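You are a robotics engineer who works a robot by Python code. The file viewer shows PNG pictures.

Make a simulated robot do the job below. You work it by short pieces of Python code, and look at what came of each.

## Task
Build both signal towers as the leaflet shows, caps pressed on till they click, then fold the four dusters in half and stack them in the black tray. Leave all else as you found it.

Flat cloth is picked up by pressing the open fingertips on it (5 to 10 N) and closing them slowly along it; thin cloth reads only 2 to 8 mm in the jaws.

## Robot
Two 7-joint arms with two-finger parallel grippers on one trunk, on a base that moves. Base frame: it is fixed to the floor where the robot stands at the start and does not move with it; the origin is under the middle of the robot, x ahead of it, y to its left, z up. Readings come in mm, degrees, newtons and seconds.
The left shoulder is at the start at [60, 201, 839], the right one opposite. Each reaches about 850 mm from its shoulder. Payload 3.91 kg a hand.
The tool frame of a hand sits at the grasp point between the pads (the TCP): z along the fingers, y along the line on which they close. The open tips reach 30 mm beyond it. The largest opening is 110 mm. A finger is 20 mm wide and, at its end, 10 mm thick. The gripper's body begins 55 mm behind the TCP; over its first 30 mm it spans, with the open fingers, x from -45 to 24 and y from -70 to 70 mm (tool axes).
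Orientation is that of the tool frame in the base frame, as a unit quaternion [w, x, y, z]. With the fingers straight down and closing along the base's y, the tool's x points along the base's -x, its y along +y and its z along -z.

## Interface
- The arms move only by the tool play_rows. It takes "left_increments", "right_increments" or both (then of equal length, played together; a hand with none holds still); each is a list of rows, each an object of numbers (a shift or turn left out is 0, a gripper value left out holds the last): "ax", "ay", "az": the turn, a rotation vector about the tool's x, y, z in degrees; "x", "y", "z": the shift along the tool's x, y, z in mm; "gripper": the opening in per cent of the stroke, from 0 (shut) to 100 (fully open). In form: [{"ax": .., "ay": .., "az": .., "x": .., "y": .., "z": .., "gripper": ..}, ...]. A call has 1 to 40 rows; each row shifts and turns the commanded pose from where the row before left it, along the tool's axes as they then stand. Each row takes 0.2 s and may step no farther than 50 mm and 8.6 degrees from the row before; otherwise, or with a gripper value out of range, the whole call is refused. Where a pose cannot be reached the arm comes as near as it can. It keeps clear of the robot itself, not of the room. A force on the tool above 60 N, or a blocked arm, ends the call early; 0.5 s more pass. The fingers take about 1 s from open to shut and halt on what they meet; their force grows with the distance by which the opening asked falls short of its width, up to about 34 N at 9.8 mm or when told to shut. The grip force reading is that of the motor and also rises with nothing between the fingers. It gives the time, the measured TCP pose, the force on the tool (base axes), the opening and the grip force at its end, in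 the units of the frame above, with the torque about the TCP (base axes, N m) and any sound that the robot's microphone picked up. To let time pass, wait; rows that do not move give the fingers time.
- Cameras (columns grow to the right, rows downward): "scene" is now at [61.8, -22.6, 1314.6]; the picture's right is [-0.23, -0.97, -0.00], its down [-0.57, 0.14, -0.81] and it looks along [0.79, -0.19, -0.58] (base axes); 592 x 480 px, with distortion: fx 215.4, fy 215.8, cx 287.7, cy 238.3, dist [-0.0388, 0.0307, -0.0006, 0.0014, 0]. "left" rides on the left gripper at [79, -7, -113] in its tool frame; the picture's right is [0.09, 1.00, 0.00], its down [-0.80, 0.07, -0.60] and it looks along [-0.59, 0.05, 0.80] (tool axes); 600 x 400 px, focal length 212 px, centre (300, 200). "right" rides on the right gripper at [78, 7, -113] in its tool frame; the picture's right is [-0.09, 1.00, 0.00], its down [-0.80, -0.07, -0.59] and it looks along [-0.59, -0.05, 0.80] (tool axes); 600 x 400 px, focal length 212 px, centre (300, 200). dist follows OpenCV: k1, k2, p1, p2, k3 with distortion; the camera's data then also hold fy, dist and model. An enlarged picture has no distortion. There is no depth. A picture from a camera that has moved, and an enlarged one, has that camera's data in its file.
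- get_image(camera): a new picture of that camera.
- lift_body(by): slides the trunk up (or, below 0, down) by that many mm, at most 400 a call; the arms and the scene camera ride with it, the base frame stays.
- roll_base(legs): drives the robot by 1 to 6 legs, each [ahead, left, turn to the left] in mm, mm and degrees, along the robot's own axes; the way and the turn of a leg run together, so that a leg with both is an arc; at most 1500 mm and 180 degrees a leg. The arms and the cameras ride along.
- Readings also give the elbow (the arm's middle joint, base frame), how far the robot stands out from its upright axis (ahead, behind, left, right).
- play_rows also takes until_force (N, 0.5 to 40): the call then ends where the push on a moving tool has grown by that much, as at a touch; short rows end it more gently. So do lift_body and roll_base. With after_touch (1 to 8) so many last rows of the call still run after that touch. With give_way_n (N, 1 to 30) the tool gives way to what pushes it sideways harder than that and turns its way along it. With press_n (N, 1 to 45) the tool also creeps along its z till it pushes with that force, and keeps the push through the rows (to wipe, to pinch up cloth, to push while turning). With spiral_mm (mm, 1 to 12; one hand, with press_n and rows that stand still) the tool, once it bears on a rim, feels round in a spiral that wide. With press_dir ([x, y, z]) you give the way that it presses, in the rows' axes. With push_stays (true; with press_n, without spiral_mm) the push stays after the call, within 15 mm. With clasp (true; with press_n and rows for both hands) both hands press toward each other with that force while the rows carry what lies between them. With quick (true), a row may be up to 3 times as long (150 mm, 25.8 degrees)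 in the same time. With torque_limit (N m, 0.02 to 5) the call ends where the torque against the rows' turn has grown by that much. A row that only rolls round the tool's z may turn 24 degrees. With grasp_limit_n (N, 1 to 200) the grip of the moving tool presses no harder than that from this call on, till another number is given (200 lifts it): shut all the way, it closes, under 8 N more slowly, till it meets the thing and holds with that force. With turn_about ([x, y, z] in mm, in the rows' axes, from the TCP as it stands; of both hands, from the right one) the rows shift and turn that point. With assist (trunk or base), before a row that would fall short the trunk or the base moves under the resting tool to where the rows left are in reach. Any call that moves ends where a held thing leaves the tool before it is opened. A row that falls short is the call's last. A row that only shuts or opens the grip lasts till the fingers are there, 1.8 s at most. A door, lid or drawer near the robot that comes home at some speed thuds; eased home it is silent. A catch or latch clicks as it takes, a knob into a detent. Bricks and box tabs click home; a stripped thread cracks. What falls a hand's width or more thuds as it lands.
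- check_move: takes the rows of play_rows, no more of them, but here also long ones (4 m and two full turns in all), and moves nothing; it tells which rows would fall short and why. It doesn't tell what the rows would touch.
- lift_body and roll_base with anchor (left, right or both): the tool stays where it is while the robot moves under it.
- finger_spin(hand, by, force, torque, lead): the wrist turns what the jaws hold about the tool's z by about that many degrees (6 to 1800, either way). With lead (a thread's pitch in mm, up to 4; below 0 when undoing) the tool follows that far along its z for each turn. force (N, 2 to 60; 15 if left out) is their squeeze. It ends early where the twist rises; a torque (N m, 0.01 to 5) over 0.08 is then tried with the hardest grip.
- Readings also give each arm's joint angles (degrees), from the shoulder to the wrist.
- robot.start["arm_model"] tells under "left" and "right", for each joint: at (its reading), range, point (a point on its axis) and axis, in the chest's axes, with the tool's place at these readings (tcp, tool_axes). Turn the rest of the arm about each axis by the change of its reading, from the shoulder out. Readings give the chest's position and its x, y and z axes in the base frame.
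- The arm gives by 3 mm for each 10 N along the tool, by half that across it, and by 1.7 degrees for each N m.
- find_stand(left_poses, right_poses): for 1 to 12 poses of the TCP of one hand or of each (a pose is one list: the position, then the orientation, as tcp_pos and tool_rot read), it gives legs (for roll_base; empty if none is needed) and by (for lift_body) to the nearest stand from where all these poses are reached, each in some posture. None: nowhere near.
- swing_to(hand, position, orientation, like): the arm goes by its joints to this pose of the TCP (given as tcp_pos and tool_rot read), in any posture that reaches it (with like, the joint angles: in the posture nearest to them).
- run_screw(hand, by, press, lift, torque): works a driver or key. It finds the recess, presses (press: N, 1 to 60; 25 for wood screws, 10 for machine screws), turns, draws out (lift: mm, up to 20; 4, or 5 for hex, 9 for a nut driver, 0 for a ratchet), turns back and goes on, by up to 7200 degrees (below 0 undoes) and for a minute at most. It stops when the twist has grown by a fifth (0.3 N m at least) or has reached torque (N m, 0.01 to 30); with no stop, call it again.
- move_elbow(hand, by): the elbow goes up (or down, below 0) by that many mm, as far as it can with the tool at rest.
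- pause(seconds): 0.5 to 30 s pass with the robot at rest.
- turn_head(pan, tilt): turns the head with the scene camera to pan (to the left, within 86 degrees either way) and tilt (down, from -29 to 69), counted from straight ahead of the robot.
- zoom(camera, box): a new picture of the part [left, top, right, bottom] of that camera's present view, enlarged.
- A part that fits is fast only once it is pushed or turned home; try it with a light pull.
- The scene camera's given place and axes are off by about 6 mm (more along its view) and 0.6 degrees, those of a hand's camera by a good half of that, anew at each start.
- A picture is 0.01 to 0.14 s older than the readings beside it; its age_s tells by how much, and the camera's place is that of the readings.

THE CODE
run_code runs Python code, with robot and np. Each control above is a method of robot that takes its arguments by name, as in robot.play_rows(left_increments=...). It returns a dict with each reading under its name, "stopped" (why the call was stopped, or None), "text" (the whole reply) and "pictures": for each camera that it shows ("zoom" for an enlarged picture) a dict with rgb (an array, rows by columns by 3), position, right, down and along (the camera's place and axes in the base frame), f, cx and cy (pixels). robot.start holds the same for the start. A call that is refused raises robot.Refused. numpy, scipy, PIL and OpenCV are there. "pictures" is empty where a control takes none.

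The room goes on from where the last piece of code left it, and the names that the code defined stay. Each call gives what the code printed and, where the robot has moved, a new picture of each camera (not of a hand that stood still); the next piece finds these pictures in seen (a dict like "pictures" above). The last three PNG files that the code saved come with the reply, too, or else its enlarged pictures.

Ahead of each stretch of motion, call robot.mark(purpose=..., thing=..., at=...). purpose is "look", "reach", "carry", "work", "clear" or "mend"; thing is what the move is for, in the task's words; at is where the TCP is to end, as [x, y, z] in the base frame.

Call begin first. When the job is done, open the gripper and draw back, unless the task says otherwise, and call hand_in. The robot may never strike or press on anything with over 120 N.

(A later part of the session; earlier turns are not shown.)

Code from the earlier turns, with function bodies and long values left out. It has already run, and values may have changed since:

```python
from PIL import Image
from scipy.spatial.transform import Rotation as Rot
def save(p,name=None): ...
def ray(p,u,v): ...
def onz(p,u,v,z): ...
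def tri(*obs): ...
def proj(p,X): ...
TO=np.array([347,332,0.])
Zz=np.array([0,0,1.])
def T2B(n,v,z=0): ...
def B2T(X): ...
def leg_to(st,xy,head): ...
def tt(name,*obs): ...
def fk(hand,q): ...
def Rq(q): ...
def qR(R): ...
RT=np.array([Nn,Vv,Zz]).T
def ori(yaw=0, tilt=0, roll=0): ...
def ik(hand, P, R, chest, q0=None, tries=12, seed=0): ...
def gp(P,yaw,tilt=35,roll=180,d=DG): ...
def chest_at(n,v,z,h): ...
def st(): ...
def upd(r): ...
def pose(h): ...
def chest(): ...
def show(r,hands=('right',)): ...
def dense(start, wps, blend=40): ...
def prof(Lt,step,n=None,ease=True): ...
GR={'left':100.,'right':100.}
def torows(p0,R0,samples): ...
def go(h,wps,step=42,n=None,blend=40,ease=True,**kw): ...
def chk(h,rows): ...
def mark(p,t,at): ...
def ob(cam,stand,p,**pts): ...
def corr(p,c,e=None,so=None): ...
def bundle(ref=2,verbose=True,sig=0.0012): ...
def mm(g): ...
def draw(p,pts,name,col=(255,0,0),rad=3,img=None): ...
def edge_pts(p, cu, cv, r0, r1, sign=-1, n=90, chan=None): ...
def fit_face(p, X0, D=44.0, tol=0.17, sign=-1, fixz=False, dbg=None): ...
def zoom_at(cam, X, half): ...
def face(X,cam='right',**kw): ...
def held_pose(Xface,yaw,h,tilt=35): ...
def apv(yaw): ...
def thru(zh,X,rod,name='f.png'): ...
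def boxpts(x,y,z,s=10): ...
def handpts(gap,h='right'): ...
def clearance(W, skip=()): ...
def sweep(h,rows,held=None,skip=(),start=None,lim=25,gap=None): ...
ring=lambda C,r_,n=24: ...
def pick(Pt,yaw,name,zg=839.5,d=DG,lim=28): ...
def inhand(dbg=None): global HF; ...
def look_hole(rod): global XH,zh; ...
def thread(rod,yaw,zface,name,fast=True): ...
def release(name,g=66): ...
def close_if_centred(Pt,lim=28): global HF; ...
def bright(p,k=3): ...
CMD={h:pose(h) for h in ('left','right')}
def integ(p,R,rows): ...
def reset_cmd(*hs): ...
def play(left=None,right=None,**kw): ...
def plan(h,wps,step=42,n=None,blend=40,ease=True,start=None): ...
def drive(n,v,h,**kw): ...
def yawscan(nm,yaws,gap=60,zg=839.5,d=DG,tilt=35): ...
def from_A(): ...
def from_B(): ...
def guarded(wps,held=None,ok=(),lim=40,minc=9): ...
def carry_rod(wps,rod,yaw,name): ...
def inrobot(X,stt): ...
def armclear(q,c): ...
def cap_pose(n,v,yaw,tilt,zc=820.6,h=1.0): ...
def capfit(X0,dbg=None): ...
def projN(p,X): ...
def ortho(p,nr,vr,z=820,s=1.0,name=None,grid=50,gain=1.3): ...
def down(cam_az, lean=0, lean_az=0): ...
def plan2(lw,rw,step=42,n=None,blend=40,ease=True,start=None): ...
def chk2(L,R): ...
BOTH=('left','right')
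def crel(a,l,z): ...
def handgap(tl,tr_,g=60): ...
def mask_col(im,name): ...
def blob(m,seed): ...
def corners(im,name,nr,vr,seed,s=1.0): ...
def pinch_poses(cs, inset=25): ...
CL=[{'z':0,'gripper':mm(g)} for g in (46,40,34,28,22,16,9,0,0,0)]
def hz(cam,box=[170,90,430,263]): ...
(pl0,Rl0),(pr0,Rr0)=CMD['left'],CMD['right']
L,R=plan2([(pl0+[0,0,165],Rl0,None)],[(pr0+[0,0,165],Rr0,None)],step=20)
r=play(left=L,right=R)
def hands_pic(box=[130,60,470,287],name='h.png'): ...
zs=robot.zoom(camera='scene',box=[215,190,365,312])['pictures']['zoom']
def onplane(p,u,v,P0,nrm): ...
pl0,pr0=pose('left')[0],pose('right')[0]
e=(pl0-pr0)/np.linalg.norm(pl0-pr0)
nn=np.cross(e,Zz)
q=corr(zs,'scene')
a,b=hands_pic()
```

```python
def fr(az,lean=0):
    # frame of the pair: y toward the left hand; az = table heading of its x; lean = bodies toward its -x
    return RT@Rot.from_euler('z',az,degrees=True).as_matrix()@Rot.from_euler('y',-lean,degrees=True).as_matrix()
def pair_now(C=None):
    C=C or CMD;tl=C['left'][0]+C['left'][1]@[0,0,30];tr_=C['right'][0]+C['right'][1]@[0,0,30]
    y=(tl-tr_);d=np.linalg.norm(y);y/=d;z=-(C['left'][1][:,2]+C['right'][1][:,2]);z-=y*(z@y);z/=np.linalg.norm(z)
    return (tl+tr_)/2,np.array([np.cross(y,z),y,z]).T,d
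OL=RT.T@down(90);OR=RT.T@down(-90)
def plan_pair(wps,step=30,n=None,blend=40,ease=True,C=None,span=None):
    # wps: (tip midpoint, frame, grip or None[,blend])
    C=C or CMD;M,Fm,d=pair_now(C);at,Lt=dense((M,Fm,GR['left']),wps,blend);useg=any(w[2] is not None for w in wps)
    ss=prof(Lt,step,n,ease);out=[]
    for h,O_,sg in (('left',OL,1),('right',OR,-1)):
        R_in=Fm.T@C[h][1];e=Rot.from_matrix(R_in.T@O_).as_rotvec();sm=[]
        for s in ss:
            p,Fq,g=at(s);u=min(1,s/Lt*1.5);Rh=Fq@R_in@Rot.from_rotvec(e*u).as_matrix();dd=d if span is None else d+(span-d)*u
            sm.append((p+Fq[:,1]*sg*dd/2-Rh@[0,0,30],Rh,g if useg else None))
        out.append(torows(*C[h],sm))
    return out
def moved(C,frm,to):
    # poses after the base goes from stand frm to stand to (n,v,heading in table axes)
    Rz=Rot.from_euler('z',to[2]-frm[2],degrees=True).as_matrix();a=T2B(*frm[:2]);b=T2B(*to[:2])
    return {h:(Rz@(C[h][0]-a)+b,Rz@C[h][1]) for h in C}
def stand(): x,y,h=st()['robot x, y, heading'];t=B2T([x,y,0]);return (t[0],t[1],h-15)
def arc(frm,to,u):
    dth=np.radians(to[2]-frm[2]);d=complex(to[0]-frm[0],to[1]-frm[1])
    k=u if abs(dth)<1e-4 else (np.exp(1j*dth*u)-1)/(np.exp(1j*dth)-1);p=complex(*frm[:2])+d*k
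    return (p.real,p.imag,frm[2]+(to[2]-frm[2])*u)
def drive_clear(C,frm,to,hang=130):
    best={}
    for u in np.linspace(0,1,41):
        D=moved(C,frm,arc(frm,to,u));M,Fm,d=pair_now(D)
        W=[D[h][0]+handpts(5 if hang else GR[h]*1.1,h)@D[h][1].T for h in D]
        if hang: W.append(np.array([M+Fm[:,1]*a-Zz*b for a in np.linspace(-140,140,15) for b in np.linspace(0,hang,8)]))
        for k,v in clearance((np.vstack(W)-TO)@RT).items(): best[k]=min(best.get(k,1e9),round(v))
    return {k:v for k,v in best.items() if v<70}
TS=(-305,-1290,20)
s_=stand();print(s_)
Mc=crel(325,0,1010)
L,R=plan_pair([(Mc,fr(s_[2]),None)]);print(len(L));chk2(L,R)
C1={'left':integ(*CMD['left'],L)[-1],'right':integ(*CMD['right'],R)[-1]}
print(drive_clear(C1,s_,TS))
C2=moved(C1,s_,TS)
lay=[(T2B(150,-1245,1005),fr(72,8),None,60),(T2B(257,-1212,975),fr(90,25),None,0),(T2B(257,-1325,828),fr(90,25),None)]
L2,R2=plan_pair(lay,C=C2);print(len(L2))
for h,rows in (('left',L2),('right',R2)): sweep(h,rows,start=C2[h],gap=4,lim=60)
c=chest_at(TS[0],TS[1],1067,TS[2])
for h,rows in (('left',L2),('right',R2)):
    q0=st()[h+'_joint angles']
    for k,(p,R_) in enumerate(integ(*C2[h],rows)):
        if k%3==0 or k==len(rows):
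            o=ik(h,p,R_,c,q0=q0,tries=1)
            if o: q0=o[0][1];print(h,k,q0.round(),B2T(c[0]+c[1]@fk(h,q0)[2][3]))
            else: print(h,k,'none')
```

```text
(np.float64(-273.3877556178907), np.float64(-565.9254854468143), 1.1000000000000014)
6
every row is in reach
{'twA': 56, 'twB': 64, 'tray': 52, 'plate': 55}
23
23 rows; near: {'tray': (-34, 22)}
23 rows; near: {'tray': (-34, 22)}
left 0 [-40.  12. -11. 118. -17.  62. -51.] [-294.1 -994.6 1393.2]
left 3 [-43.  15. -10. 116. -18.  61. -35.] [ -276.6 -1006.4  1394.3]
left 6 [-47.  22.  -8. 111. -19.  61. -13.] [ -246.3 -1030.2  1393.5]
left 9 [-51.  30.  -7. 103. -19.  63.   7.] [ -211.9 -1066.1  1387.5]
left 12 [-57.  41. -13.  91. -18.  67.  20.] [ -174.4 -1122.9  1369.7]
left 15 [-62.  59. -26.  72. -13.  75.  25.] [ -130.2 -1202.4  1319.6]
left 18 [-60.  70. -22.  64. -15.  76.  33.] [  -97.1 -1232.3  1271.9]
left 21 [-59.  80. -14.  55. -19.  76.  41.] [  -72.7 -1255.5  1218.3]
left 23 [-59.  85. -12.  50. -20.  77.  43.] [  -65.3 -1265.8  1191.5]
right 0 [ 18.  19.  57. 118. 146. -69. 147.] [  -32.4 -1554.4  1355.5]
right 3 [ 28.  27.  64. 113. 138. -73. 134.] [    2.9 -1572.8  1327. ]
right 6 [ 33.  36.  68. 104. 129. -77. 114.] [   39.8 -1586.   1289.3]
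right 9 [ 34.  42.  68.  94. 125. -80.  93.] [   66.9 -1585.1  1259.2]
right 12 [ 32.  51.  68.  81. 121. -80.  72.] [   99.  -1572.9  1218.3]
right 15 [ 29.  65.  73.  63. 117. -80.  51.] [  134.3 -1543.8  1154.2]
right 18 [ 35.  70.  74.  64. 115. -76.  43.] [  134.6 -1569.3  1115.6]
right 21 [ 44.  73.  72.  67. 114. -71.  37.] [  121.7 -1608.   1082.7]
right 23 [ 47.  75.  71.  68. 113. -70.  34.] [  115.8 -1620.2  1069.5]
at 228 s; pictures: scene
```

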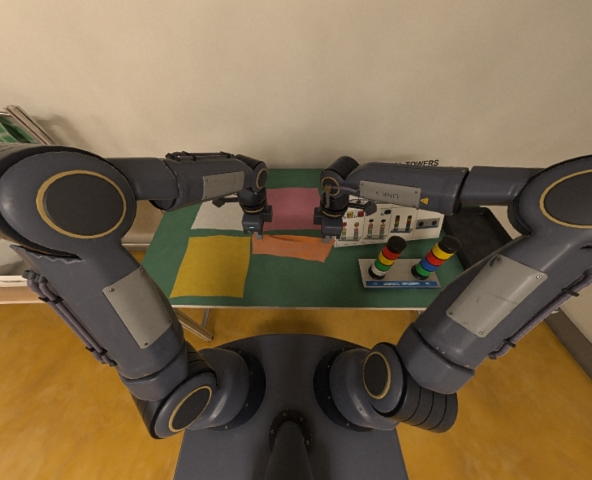

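```python
TS=(-298,-1370,24)
print(drive_clear(C1,s_,TS))
mark('carry','orange duster to the black tray',Mc+[0,0,30]);r=play(left=L,right=R)
mark('carry','orange duster to the black tray',T2B(40,-1330,1040))
r=drive(*TS);show(r,BOTH);print(stand())
r=upd(robot.turn_head(pan=-8,tilt=54))
hands_pic();
```

```text
{'twA': 59, 'twB': 68, 'tray': 45, 'plate': 56}
t 234.9 stopped None
left T [  -39.6 -1146.2  1039.5] tilt 0.2 yaw -130.6 F [ 0.4 -0.8  0. ] M [-0.01, 0.01, -0.05] gap 2.9 33.9 q [-42.8, 12.0, -14.0, 117.7, -16.5, 61.6, -51.9] elb [ -306.6 -1078.4  1394. ]
right T [   40.1 -1329.5  1039. ] tilt 0.3 yaw -104.3 F [-0.3  0.2  0.1] M [0.1, 0.0, -0.01] gap 2.5 7.2 q [12.8, 17.0, 50.3, 117.9, 148.6, -68.0, 144.5] elb [  -21.8 -1611.3  1363. ]
  > stops so far: 1
(np.float64(-299.4787619229349), np.float64(-1369.9697811109215), 23.9)
at 236 s; pictures: scene, right, left, h.png
```

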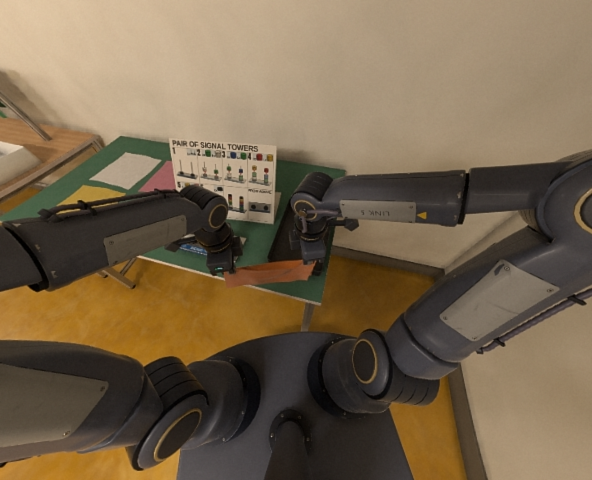

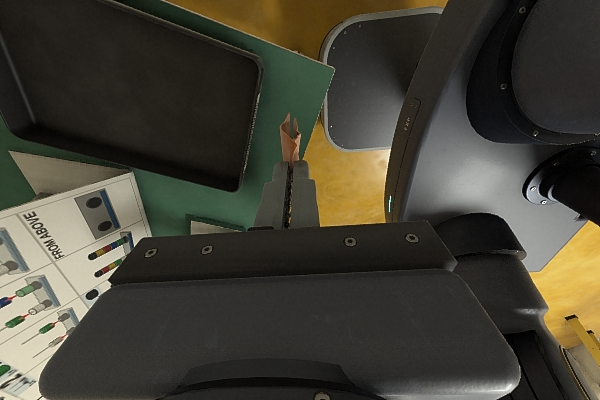

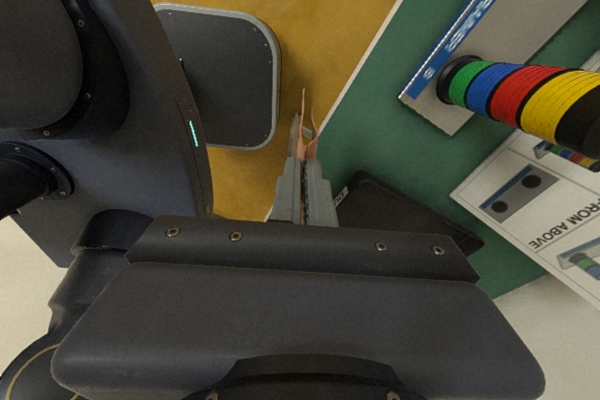

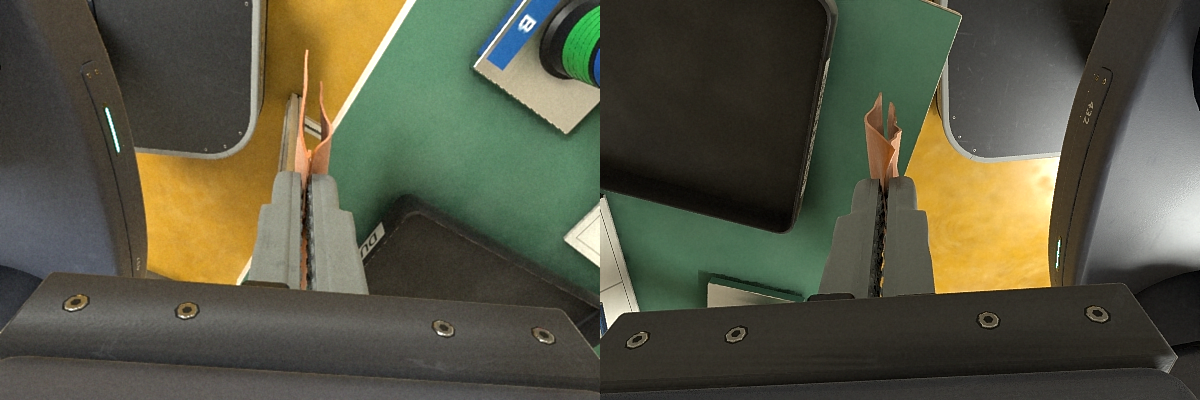

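```python
zt2=robot.zoom(camera='right',box=[0,0,300,200])['pictures']['zoom']
ortho(corr(zt2,'right'),(60,450),(-1420,-1130),z=856,s=2,name='o.png',gain=2.5)
lay1=[(T2B(160,-1245,1005),fr(70,10),None,70),(T2B(257,-1216,975),fr(90,25),None)]
L,R=plan_pair(lay1,step=28);print(len(L))
for h,rows in (('left',L),('right',R)): sweep(h,rows,gap=4,lim=70)
chk2(L,R)
L2,R2=plan_pair(lay1+[(T2B(257,-1325,828),fr(90,25),None)],step=35);chk2(L2,R2)
```

```text
17
17 rows; near: {}
17 rows; near: {'leaflet': (67, 16)}
every row is in reach
every row is in reach
at 236 s; pictures: scene, o.png
```

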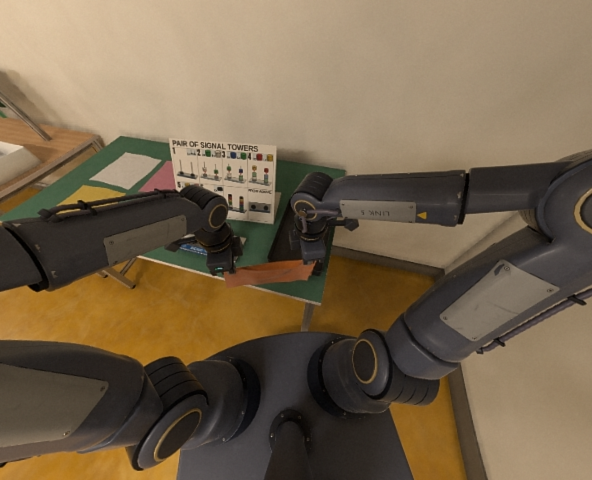

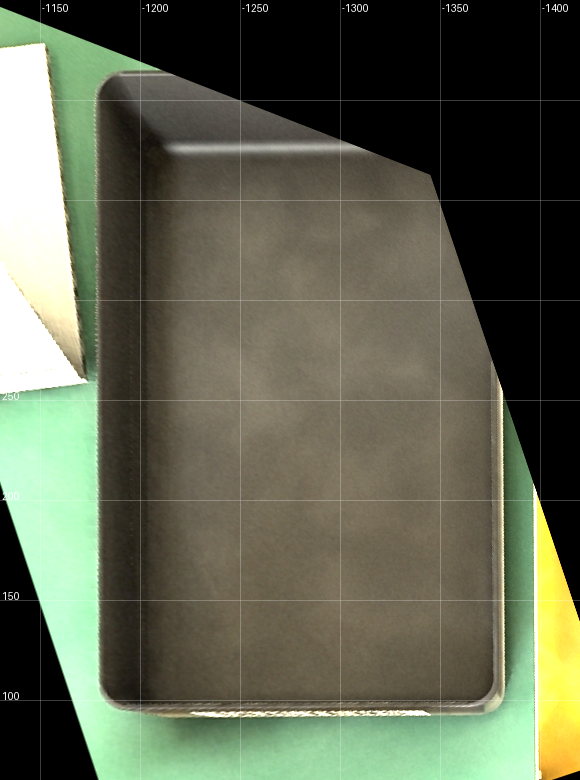

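```python
mark('carry','orange duster into the black tray',T2B(357,-1230,1002));r=play(left=L,right=R);show(r,BOTH)
a,b=hands_pic([100,0,500,267])
M,Fm,d=pair_now({h:pose(h) for h in BOTH});print(B2T(M),d)
```

```text
t 240.7 stopped None
left T [  156.7 -1229.7  1001.9] tilt 25.1 yaw 89.6 F [ 0.1  0.3 -0.5] M [-0.03, -0.05, -0.08] gap 3.0 33.6 q [-57.9, 57.2, -25.4, 74.4, -18.9, 72.7, 22.9] elb [ -121.7 -1250.1  1321. ]
right T [  356.8 -1228.9  1002.6] tilt 25.1 yaw 90.1 F [ 0.   0.4 -1.1] M [0.03, 0.08, 0.01] gap 2.5 7.6 q [19.4, 60.9, 55.7, 56.3, 131.8, -71.6, 47.0] elb [  151.2 -1553.1  1187. ]
  > left joints allow a turn about the tool's z of: [210.0, -190.0]
  > right joints allow a turn about the tool's z of: [130.0, -220.0]
  > stops so far: 1
[  256.8 -1216.6   975.1] 200.02603343840605
at 241 s; pictures: scene, right, left, h.png
```

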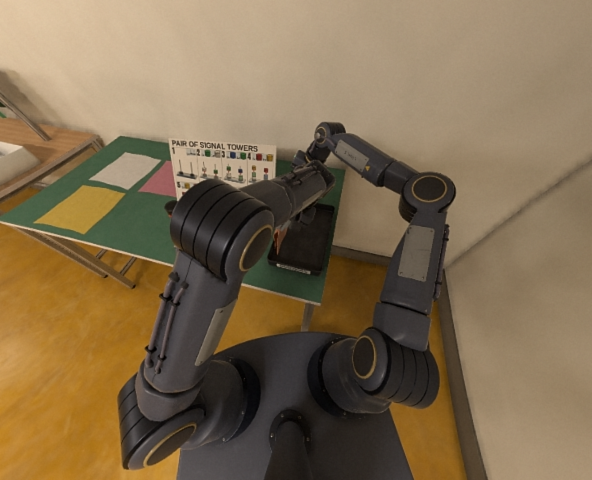

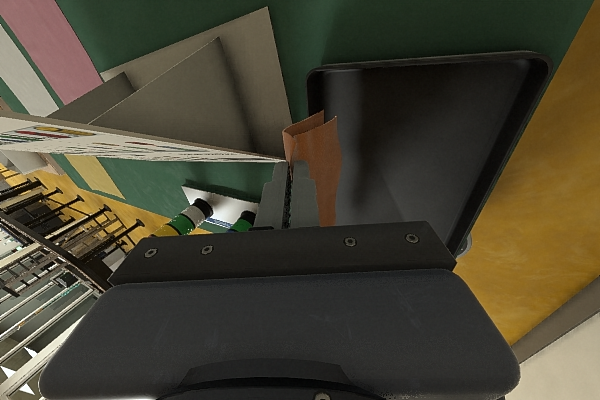

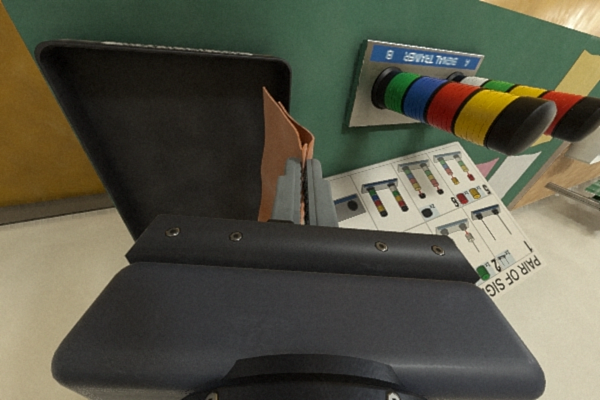

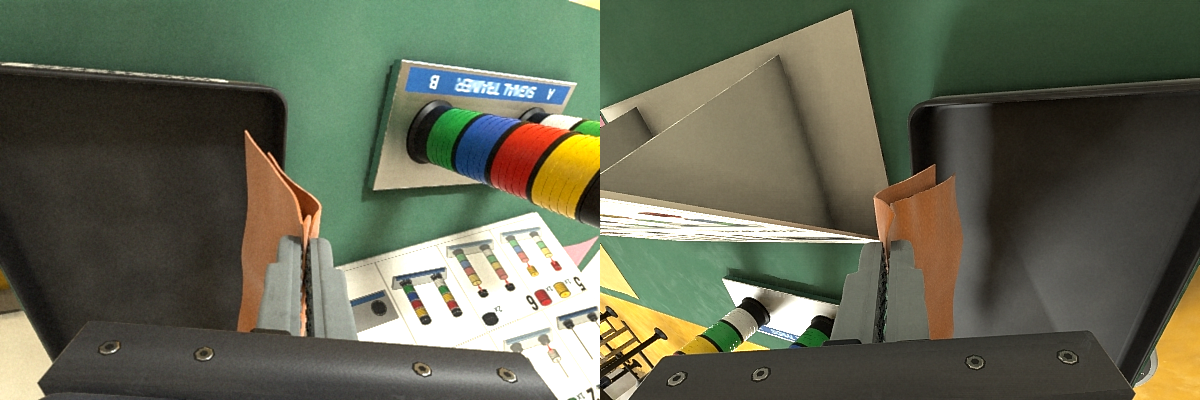

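```python
F25=fr(90,25)
L,R=plan_pair([(T2B(257,-1219,948),F25,None,15),(T2B(257,-1281,890),F25,None,40),(T2B(257,-1326,831),F25,None)],step=12)
mark('carry','orange duster into the black tray',T2B(357,-1339,858));r=play(left=L,right=R);show(r,BOTH)
a,b=hands_pic([150,40,500,273])
```

```text
t 245.2 stopped None
left T [  156.9 -1338.9   858.4] tilt 25.1 yaw 89.6 F [ 0.3  0.1 -0.2] M [-0.02, -0.01, -0.06] gap 3.0 33.9 q [-61.9, 78.9, -21.6, 65.3, -13.5, 66.2, 34.9] elb [  -80.8 -1329.4  1228. ]
right T [  357.  -1338.3   858.5] tilt 25.1 yaw 90.1 F [ 0.2  0.8 -0.9] M [-0.02, 0.1, 0.02] gap 2.5 7.5 q [38.8, 65.5, 53.1, 71.2, 128.1, -57.0, 38.3] elb [  148.7 -1643.5  1131. ]
  > left joints allow a turn about the tool's z of: [230.0, -160.0]
  > right joints allow a turn about the tool's z of: [150.0, -210.0]
  > stops so far: 1
at 245 s; pictures: scene, right, left, h.png
```

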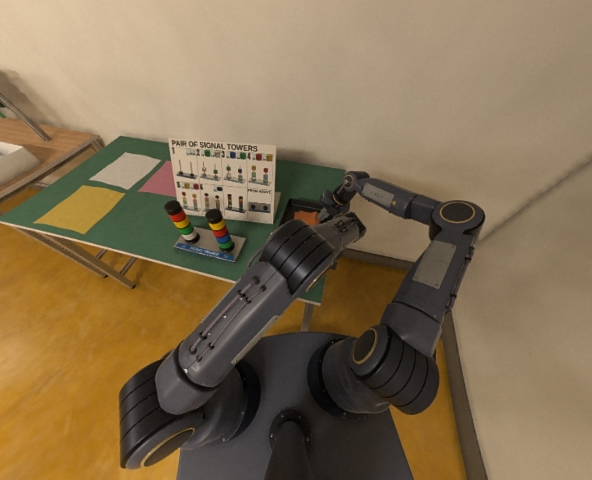

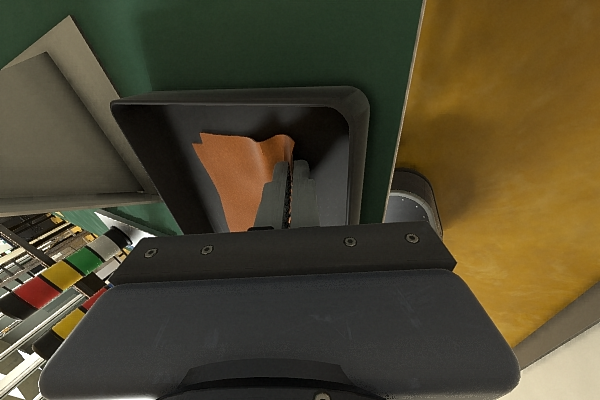

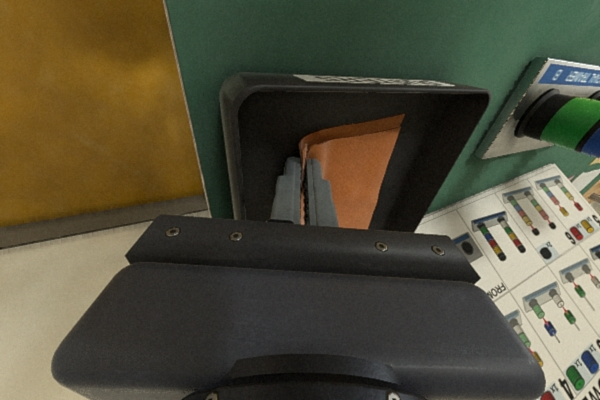

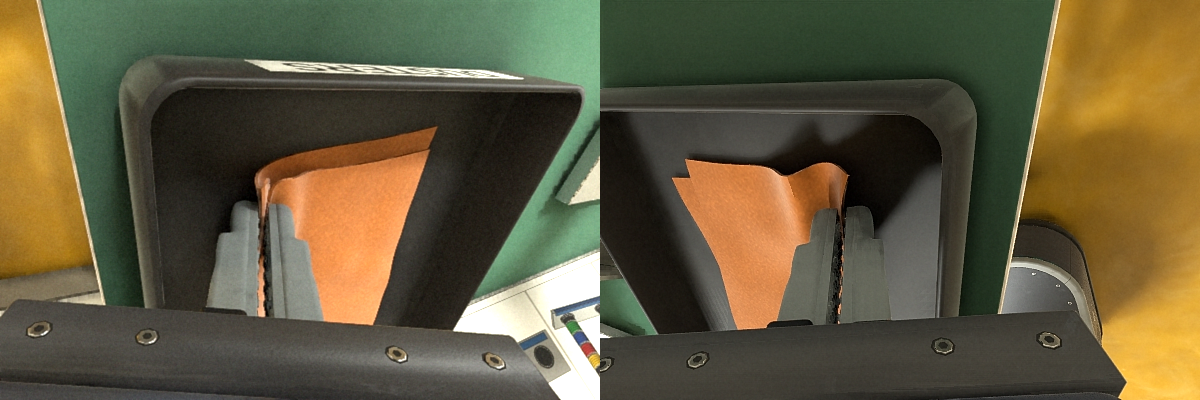

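```python
mark('clear','orange duster',T2B(357,-1380,950))
r=play(left=[{'gripper':mm(18)}],right=[{'gripper':mm(18)}])
hands_pic([150,40,500,273],'h0.png')
M,Fm,d=pair_now()
L,R=plan_pair([(M+F25[:,2]*100,F25,None)],step=20)
r=play(left=L,right=R);show(r,BOTH)
a,b=hands_pic([150,40,500,273])
def tray_pics(z=825):
    ims=[]
    for cam in ('left','right'):
        p=robot.zoom(camera=cam,box=[100,0,500,267])['pictures']['zoom']
        ortho(corr(p,cam),(80,430),(-1400,-1160),z=z,s=1.8,name='t.png',gain=1.8);ims.append(np.array(Image.open('t.png')))
    Image.fromarray(np.hstack(ims)).save('t.png')
tray_pics()
```

```text
t 248.0 stopped None
left T [  157.  -1380.8   949.2] tilt 25.1 yaw 89.5 F [-0.2  0.1 -0.3] M [0.01, -0.03, -0.02] gap 18.0 0.0 q [-65.3, 74.3, -20.6, 56.5, -12.8, 80.7, 33.8] elb [ -102.2 -1331.9  1254. ]
right T [  356.9 -1381.    948.7] tilt 25.2 yaw 90.3 F [ 0.6  0.9 -1. ] M [-0.03, 0.08, 0.03] gap 18.4 0.1 q [42.9, 55.7, 58.8, 72.0, 134.1, -66.2, 35.7] elb [  121.8 -1670.4  1180. ]
  > left joints allow a turn about the tool's z of: [220.0, -160.0]
  > right joints allow a turn about the tool's z of: [150.0, -210.0]
  > stops so far: 1
at 248 s; pictures: scene, right, left, h0.png, h.png, t.png
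```

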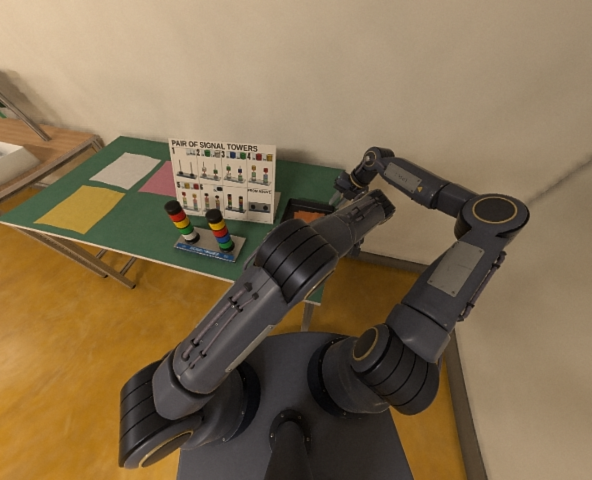

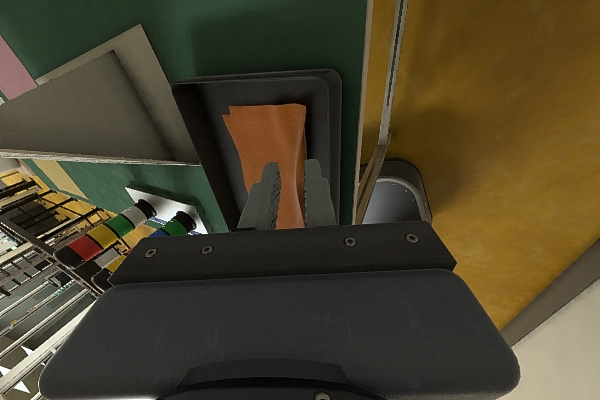

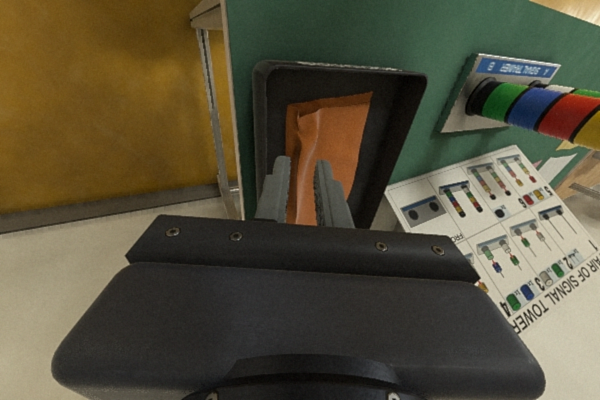

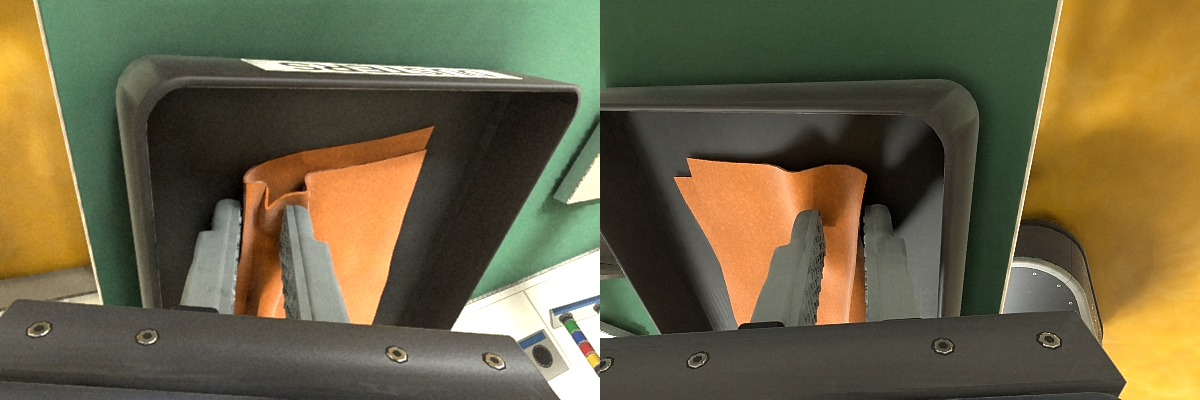

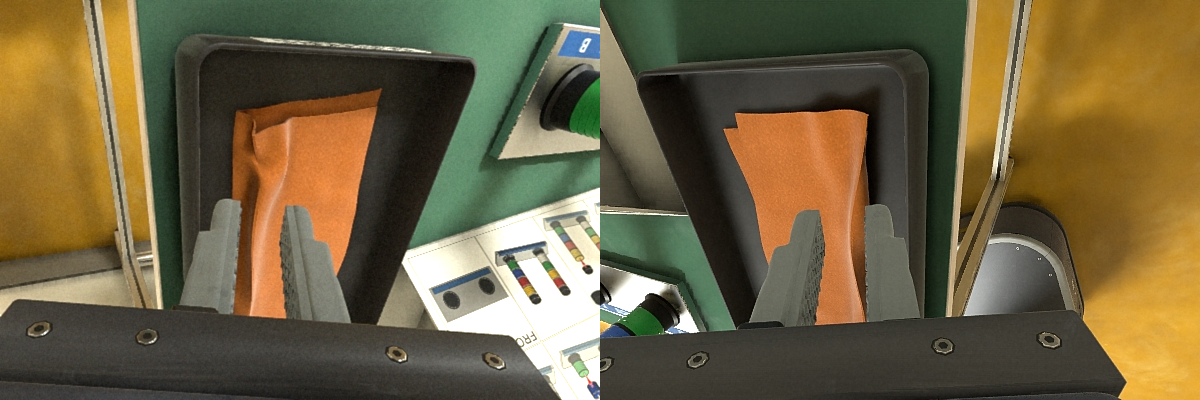

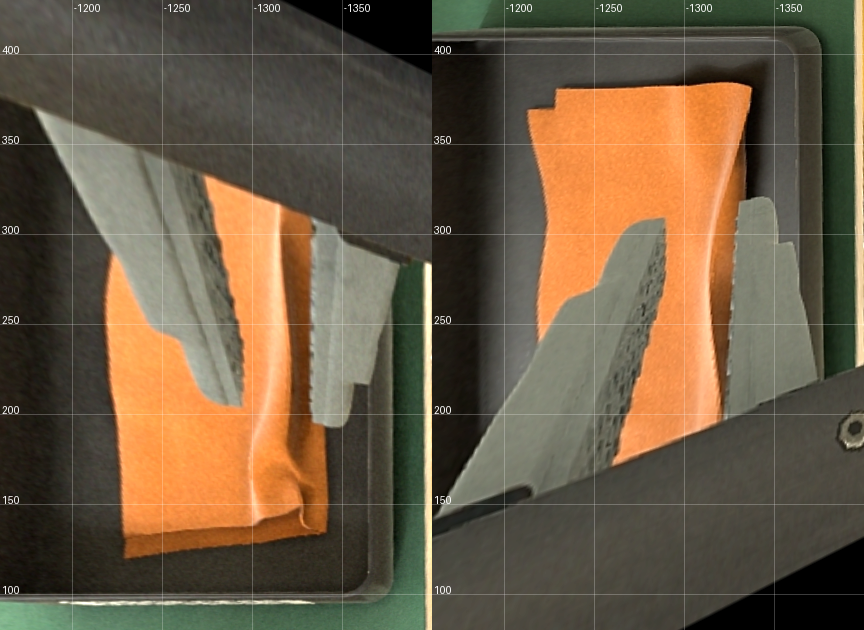

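```python
def back_to_carry(name,g=40):
    s_=stand();Mc=crel(350,0,1062)
    L,R=plan_pair([(T2B(190,-1330,1020),fr(70,12),mm(g),70),(Mc,fr(s_[2]),None)],step=40)
    assert chk2(L,R)
    for h,rows in (('left',L),('right',R)): sweep(h,rows,lim=50)
    mark('reach',name,Mc);r=play(left=L,right=R);show(r,BOTH)
back_to_carry('yellow duster')
p=robot.zoom(camera='right',box=[0,0,300,200])['pictures']['zoom'];save(bright(p,1.5),'r.png')
ortho(corr(p,'right'),(80,430),(-1400,-1160),z=825,s=1.8,name='t.png',gain=1.8)
YS=(-268,-277,0);print(drive_clear(CMD,stand(),YS,hang=0))
```

```text
every row is in reach
12 rows; near: {}
12 rows; near: {}
t 251.6 stopped None
left T [  -17.3 -1138.1  1091.1] tilt 0.1 yaw -130.5 F [ 0.2  0.3 -0.1] M [-0.04, 0.02, 0.0] gap 38.2 0.0 q [-40.0, 11.4, -10.2, 107.6, -16.1, 72.1, -53.4] elb [ -308.4 -1073.8  1393. ]
right T [   63.5 -1321.8  1090.7] tilt 0.1 yaw -40.5 F [ 0.1 -0.1  0.4] M [0.02, 0.0, -0.01] gap 38.7 0.0 q [14.2, 16.5, 53.4, 108.0, 150.5, -77.6, 139.7] elb [  -24.7 -1614.6  1363. ]
  > left joints allow a turn about the tool's z of: [120.0, -300.0]
  > right joints allow a turn about the tool's z of: [30.0, -340.0]
  > stops so far: 1
{'twA': 59, 'twB': 57}
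at 252 s; pictures: scene, right, left, r.png, t.png
```

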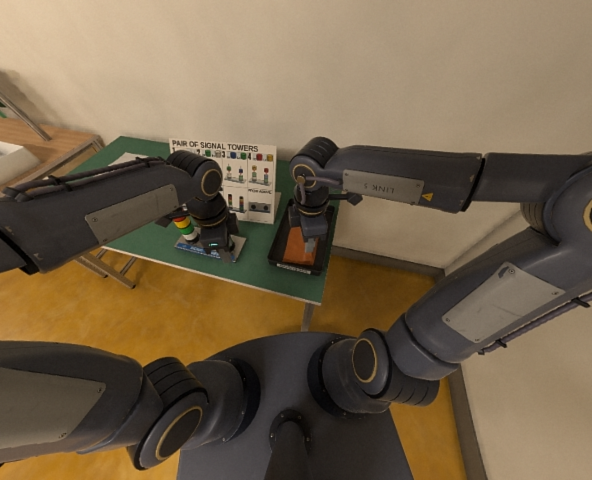

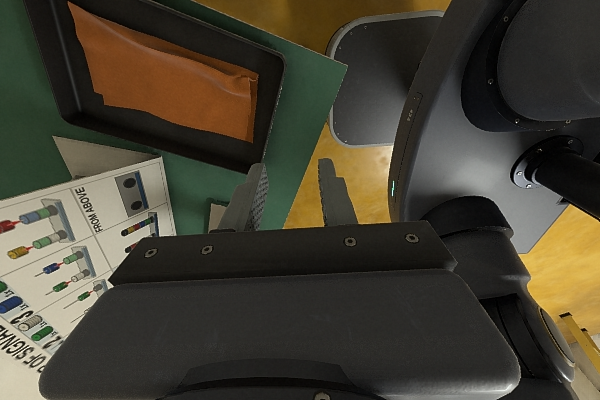

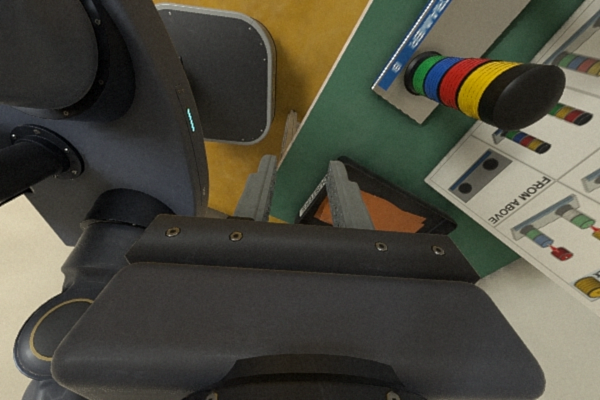

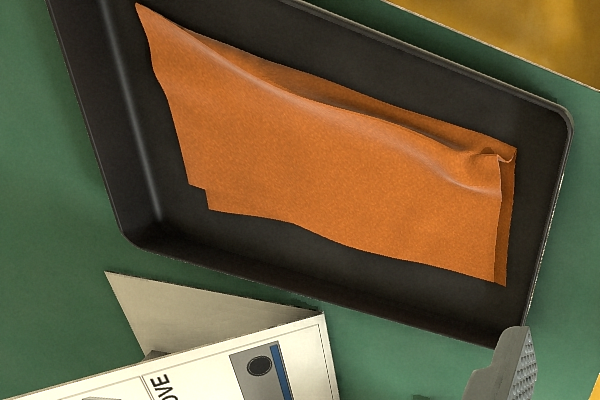

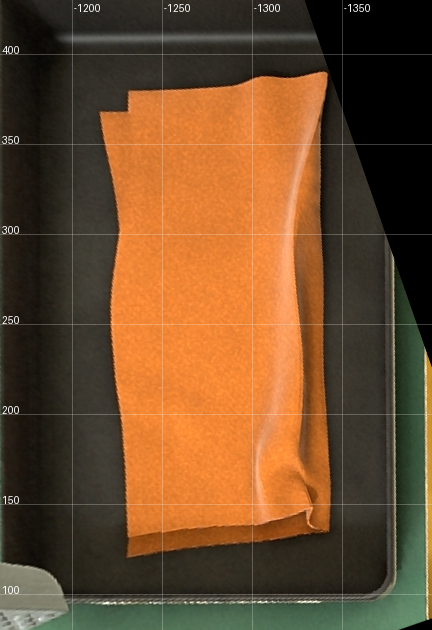

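```python
mark('reach','yellow duster',T2B(82,-377,1091))
r=drive(*YS);print(stand(),r['stopped'])
r=upd(robot.turn_head(pan=0,tilt=54))
def survey(name,nr,vr,seed):
    P={'scene':robot.zoom(camera='scene',box=[195,170,385,325])['pictures']['zoom'],'right':robot.get_image(camera='right')['pictures']['right'],'left':robot.get_image(camera='left')['pictures']['left']}
    ims=[]
    for c,p in P.items():
        im=ortho(corr(p,c),nr,vr,z=820,name='o.png');ims.append(np.array(Image.open('o.png')))
        try: cs,ce,ar=corners(im,name,nr,vr,seed);print(c,cs.tolist(),ce,round(ar))
        except Exception as e: print(c,e)
    Image.fromarray(np.hstack(ims)).save('o.png')
survey('yellow',(0,600),(-450,-100),(150,-275))
```

```text
(np.float64(-264.4144249534372), np.float64(-280.52310399776894), -0.5999999999999996) None
scene [[26.0, -151.0], [30.0, -401.0], [280.0, -395.0], [275.0, -152.0]] [ 155.6 -277.4] 62751
right [[59.0, -159.0], [33.0, -403.0], [279.0, -397.0], [274.0, -187.0]] [ 153.6 -297.7] 49082
left [[26.0, -155.0], [47.0, -400.0], [276.0, -393.0], [273.0, -154.0]] [ 152.9 -265.6] 51921
at 258 s; pictures: scene, right, left, o.png
```

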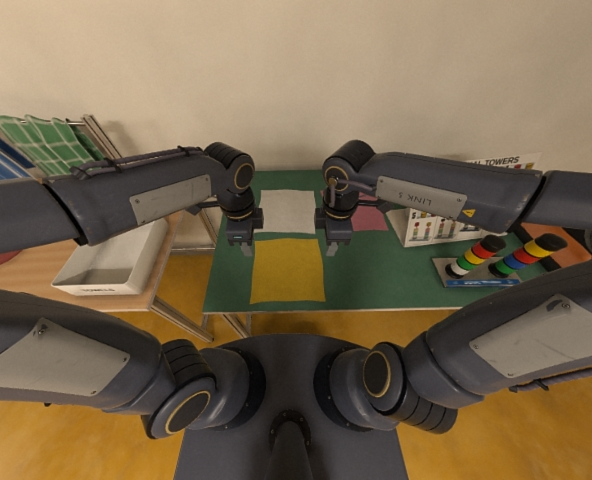

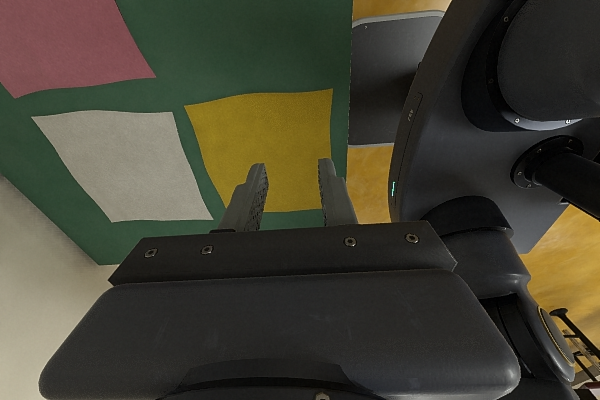

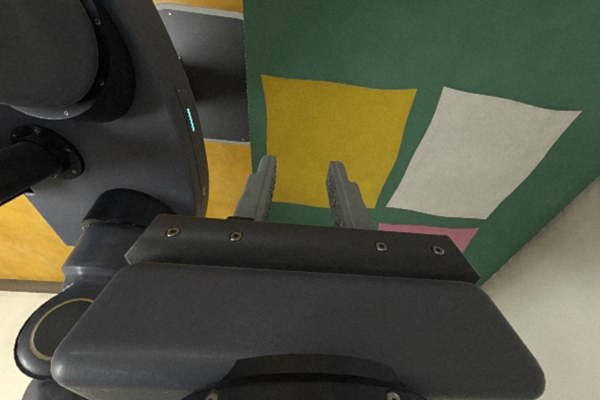

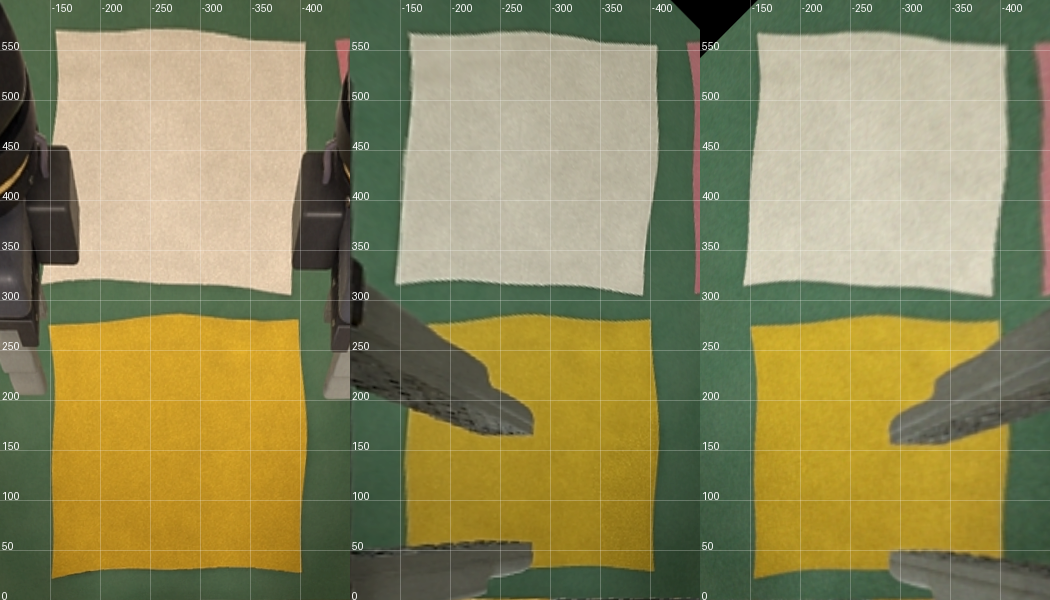

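```python
def pinch(pl,pr,name,g=42,via=None):
    pl=np.array(pl,float);pr=np.array(pr,float);d=pl-pr;az=np.degrees(np.arctan2(d[1],d[0]))
    PL,PR=T2B(*pl,854),T2B(*pr,854);RL,RR=down(az),down(az-180)
    L,R=plan2([(PL+[0,0,70],RL,mm(g)),(PL,RL,None)],[(PR+[0,0,70],RR,mm(g)),(PR,RR,None)],step=38)
    assert chk2(L,R);sweep('right',R,lim=60)
    mark('reach',name,PR);r=play(left=L,right=R);assert not r['stopped']
    mark('work','pinch up the '+name,PR-[0,0,3])
    r=play(left=[{'z':0}]*3,right=[{'z':0}]*3,press_n=7);show(r,BOTH)
    CL=[{'z':0.02,'gripper':mm(x)} for x in np.arange(g-3.6,3,-3.6)]+[{'z':0.02,'gripper':0},{'gripper':0},{'z':0}]
    r=play(left=CL,right=CL,press_n=7);show(r,BOTH);reset_cmd()
    hands_pic([170,90,430,263]);save(robot.zoom(camera='scene',box=[215,180,365,312])['pictures']['zoom'],'s0.png')
pinch((151.5,-178),(155.5,-378),'yellow duster')
```

```text
every row is in reach
9 rows; near: {}
t 261.3 stopped None
left T [ 152.1 -177.9  851.5] tilt 0.3 yaw 64.7 F [-0.8  1.3 11.6] M [0.13, 0.02, -0.01] gap 41.2 0.1 q [-24.7, 45.0, -13.8, 111.7, -19.6, 30.7, -56.2] elb [  15.4  -93.2 1325. ]
right T [ 155.2 -378.3  851.6] tilt 0.2 yaw -51.9 F [ 0.6 -1.2  7.3] M [-0.03, 0.1, 0.01] gap 41.7 0.1 q [8.4, 50.3, 30.7, 109.9, 118.0, -50.5, 153.8] elb [  50.9 -594.4 1256. ]
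  > left joints allow a turn about the tool's z of: [150.0, -300.0]
  > right joints allow a turn about the tool's z of: [50.0, -330.0]
  > stops so far: 1
t 266.1 stopped None
left T [ 152.2 -178.1  851.5] tilt 0.1 yaw -51.9 F [-0.8 -0.4  7.5] M [0.04, 0.01, 0.02] gap 2.2 27.8 q [-24.4, 44.8, -13.5, 111.8, -19.7, 30.5, -56.4] elb [  15.7  -92.2 1325. ]
right T [ 155.5 -377.4  851.6] tilt 0.2 yaw -51.9 F [ 0.  -0.6  7.1] M [0.03, 0.0, 0.04] gap 2.2 28.5 q [8.2, 50.3, 30.7, 109.8, 118.2, -50.5, 153.6] elb [  51.1 -593.5 1256. ]
  > left joints allow a turn about the tool's z of: [150.0, -300.0]
  > right joints allow a turn about the tool's z of: [50.0, -330.0]
  > stops so far: 1
at 266 s; pictures: scene, right, left, h.png, s0.png
```

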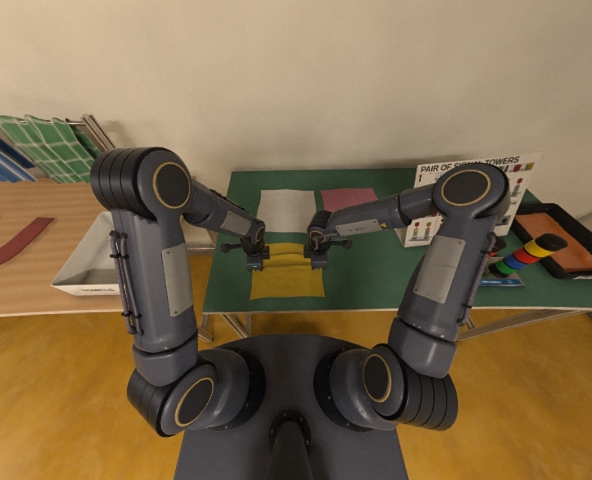

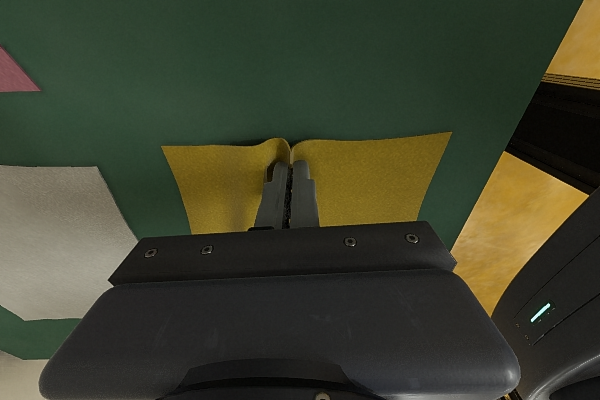

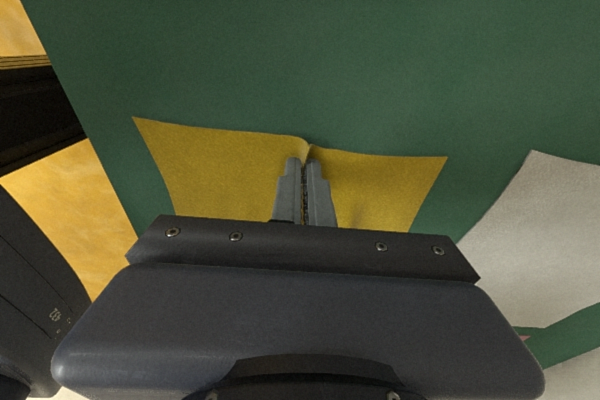

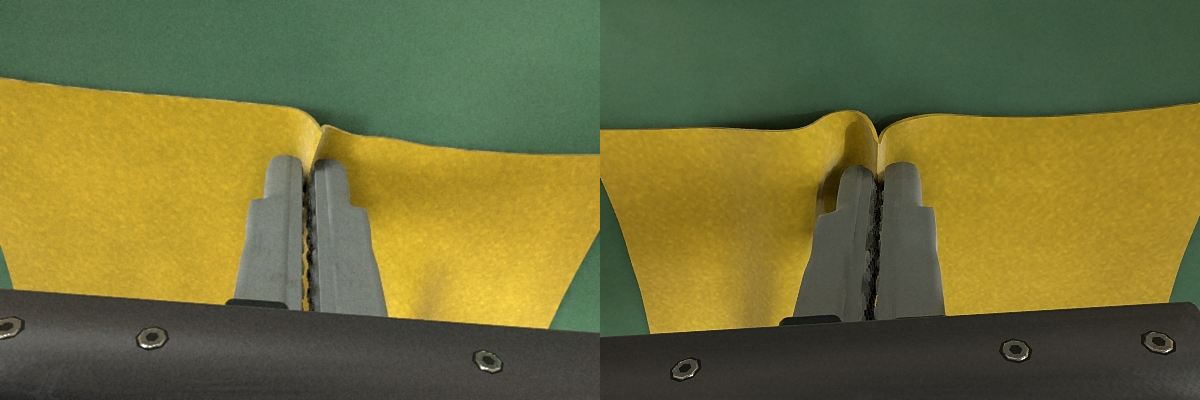

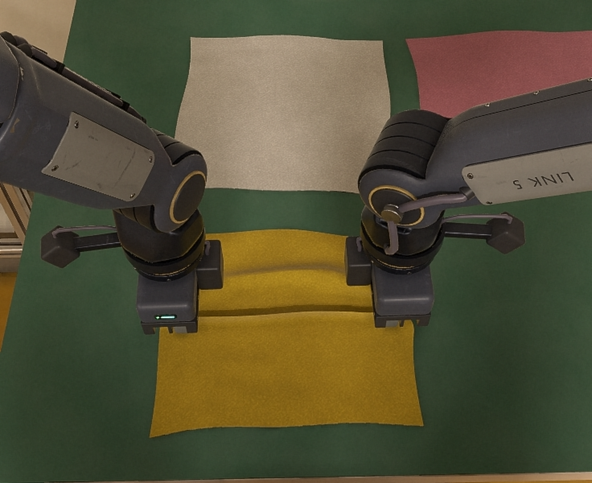

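```python
def lift_fold(name):
    M,Fm,d=pair_now();s_=stand();Mc=crel(325,0,1010)
    L,R=plan_pair([(M+[0,0,150],Fm,None,45),(Mc,fr(s_[2]),None)],step=22);assert chk2(L,R)
    mark('work','fold the '+name,Mc+[0,0,30]);r=play(left=L,right=R);show(r,BOTH)
    a,b=hands_pic();zs=robot.zoom(camera='scene',box=[215,205,365,327])['pictures']['zoom'];save(zs,'s1.png');return a,b,zs
a,b,zs=lift_fold('yellow duster')
print(drive_clear(CMD,stand(),TS))
```

```text
every row is in reach
t 269.5 stopped None
left T [  64.4 -183.7 1037.8] tilt 0.2 yaw -142.7 F [ 0.3 -1.  -0.2] M [-0.02, 0.01, 0.01] gap 2.2 27.3 q [-36.6, 11.7, -7.0, 118.1, -17.9, 61.7, -50.2] elb [-145.1   -4.6 1392. ]
right T [  62.1 -384.  1037.7] tilt 0.4 yaw 108.8 F [0.1 0.5 0. ] M [0.11, 0.01, 0.01] gap 2.2 28.7 q [13.0, 16.6, 49.9, 118.3, 149.1, -67.1, 143.3] elb [-112.9 -614.7 1363. ]
  > left joints allow a turn about the tool's z of: [120.0, -230.0]
  > right joints allow a turn about the tool's z of: [30.0, -350.0]
  > stops so far: 1
{'tray': 42, 'plate': 69}
at 270 s; pictures: scene, right, left, h.png, s1.png
```

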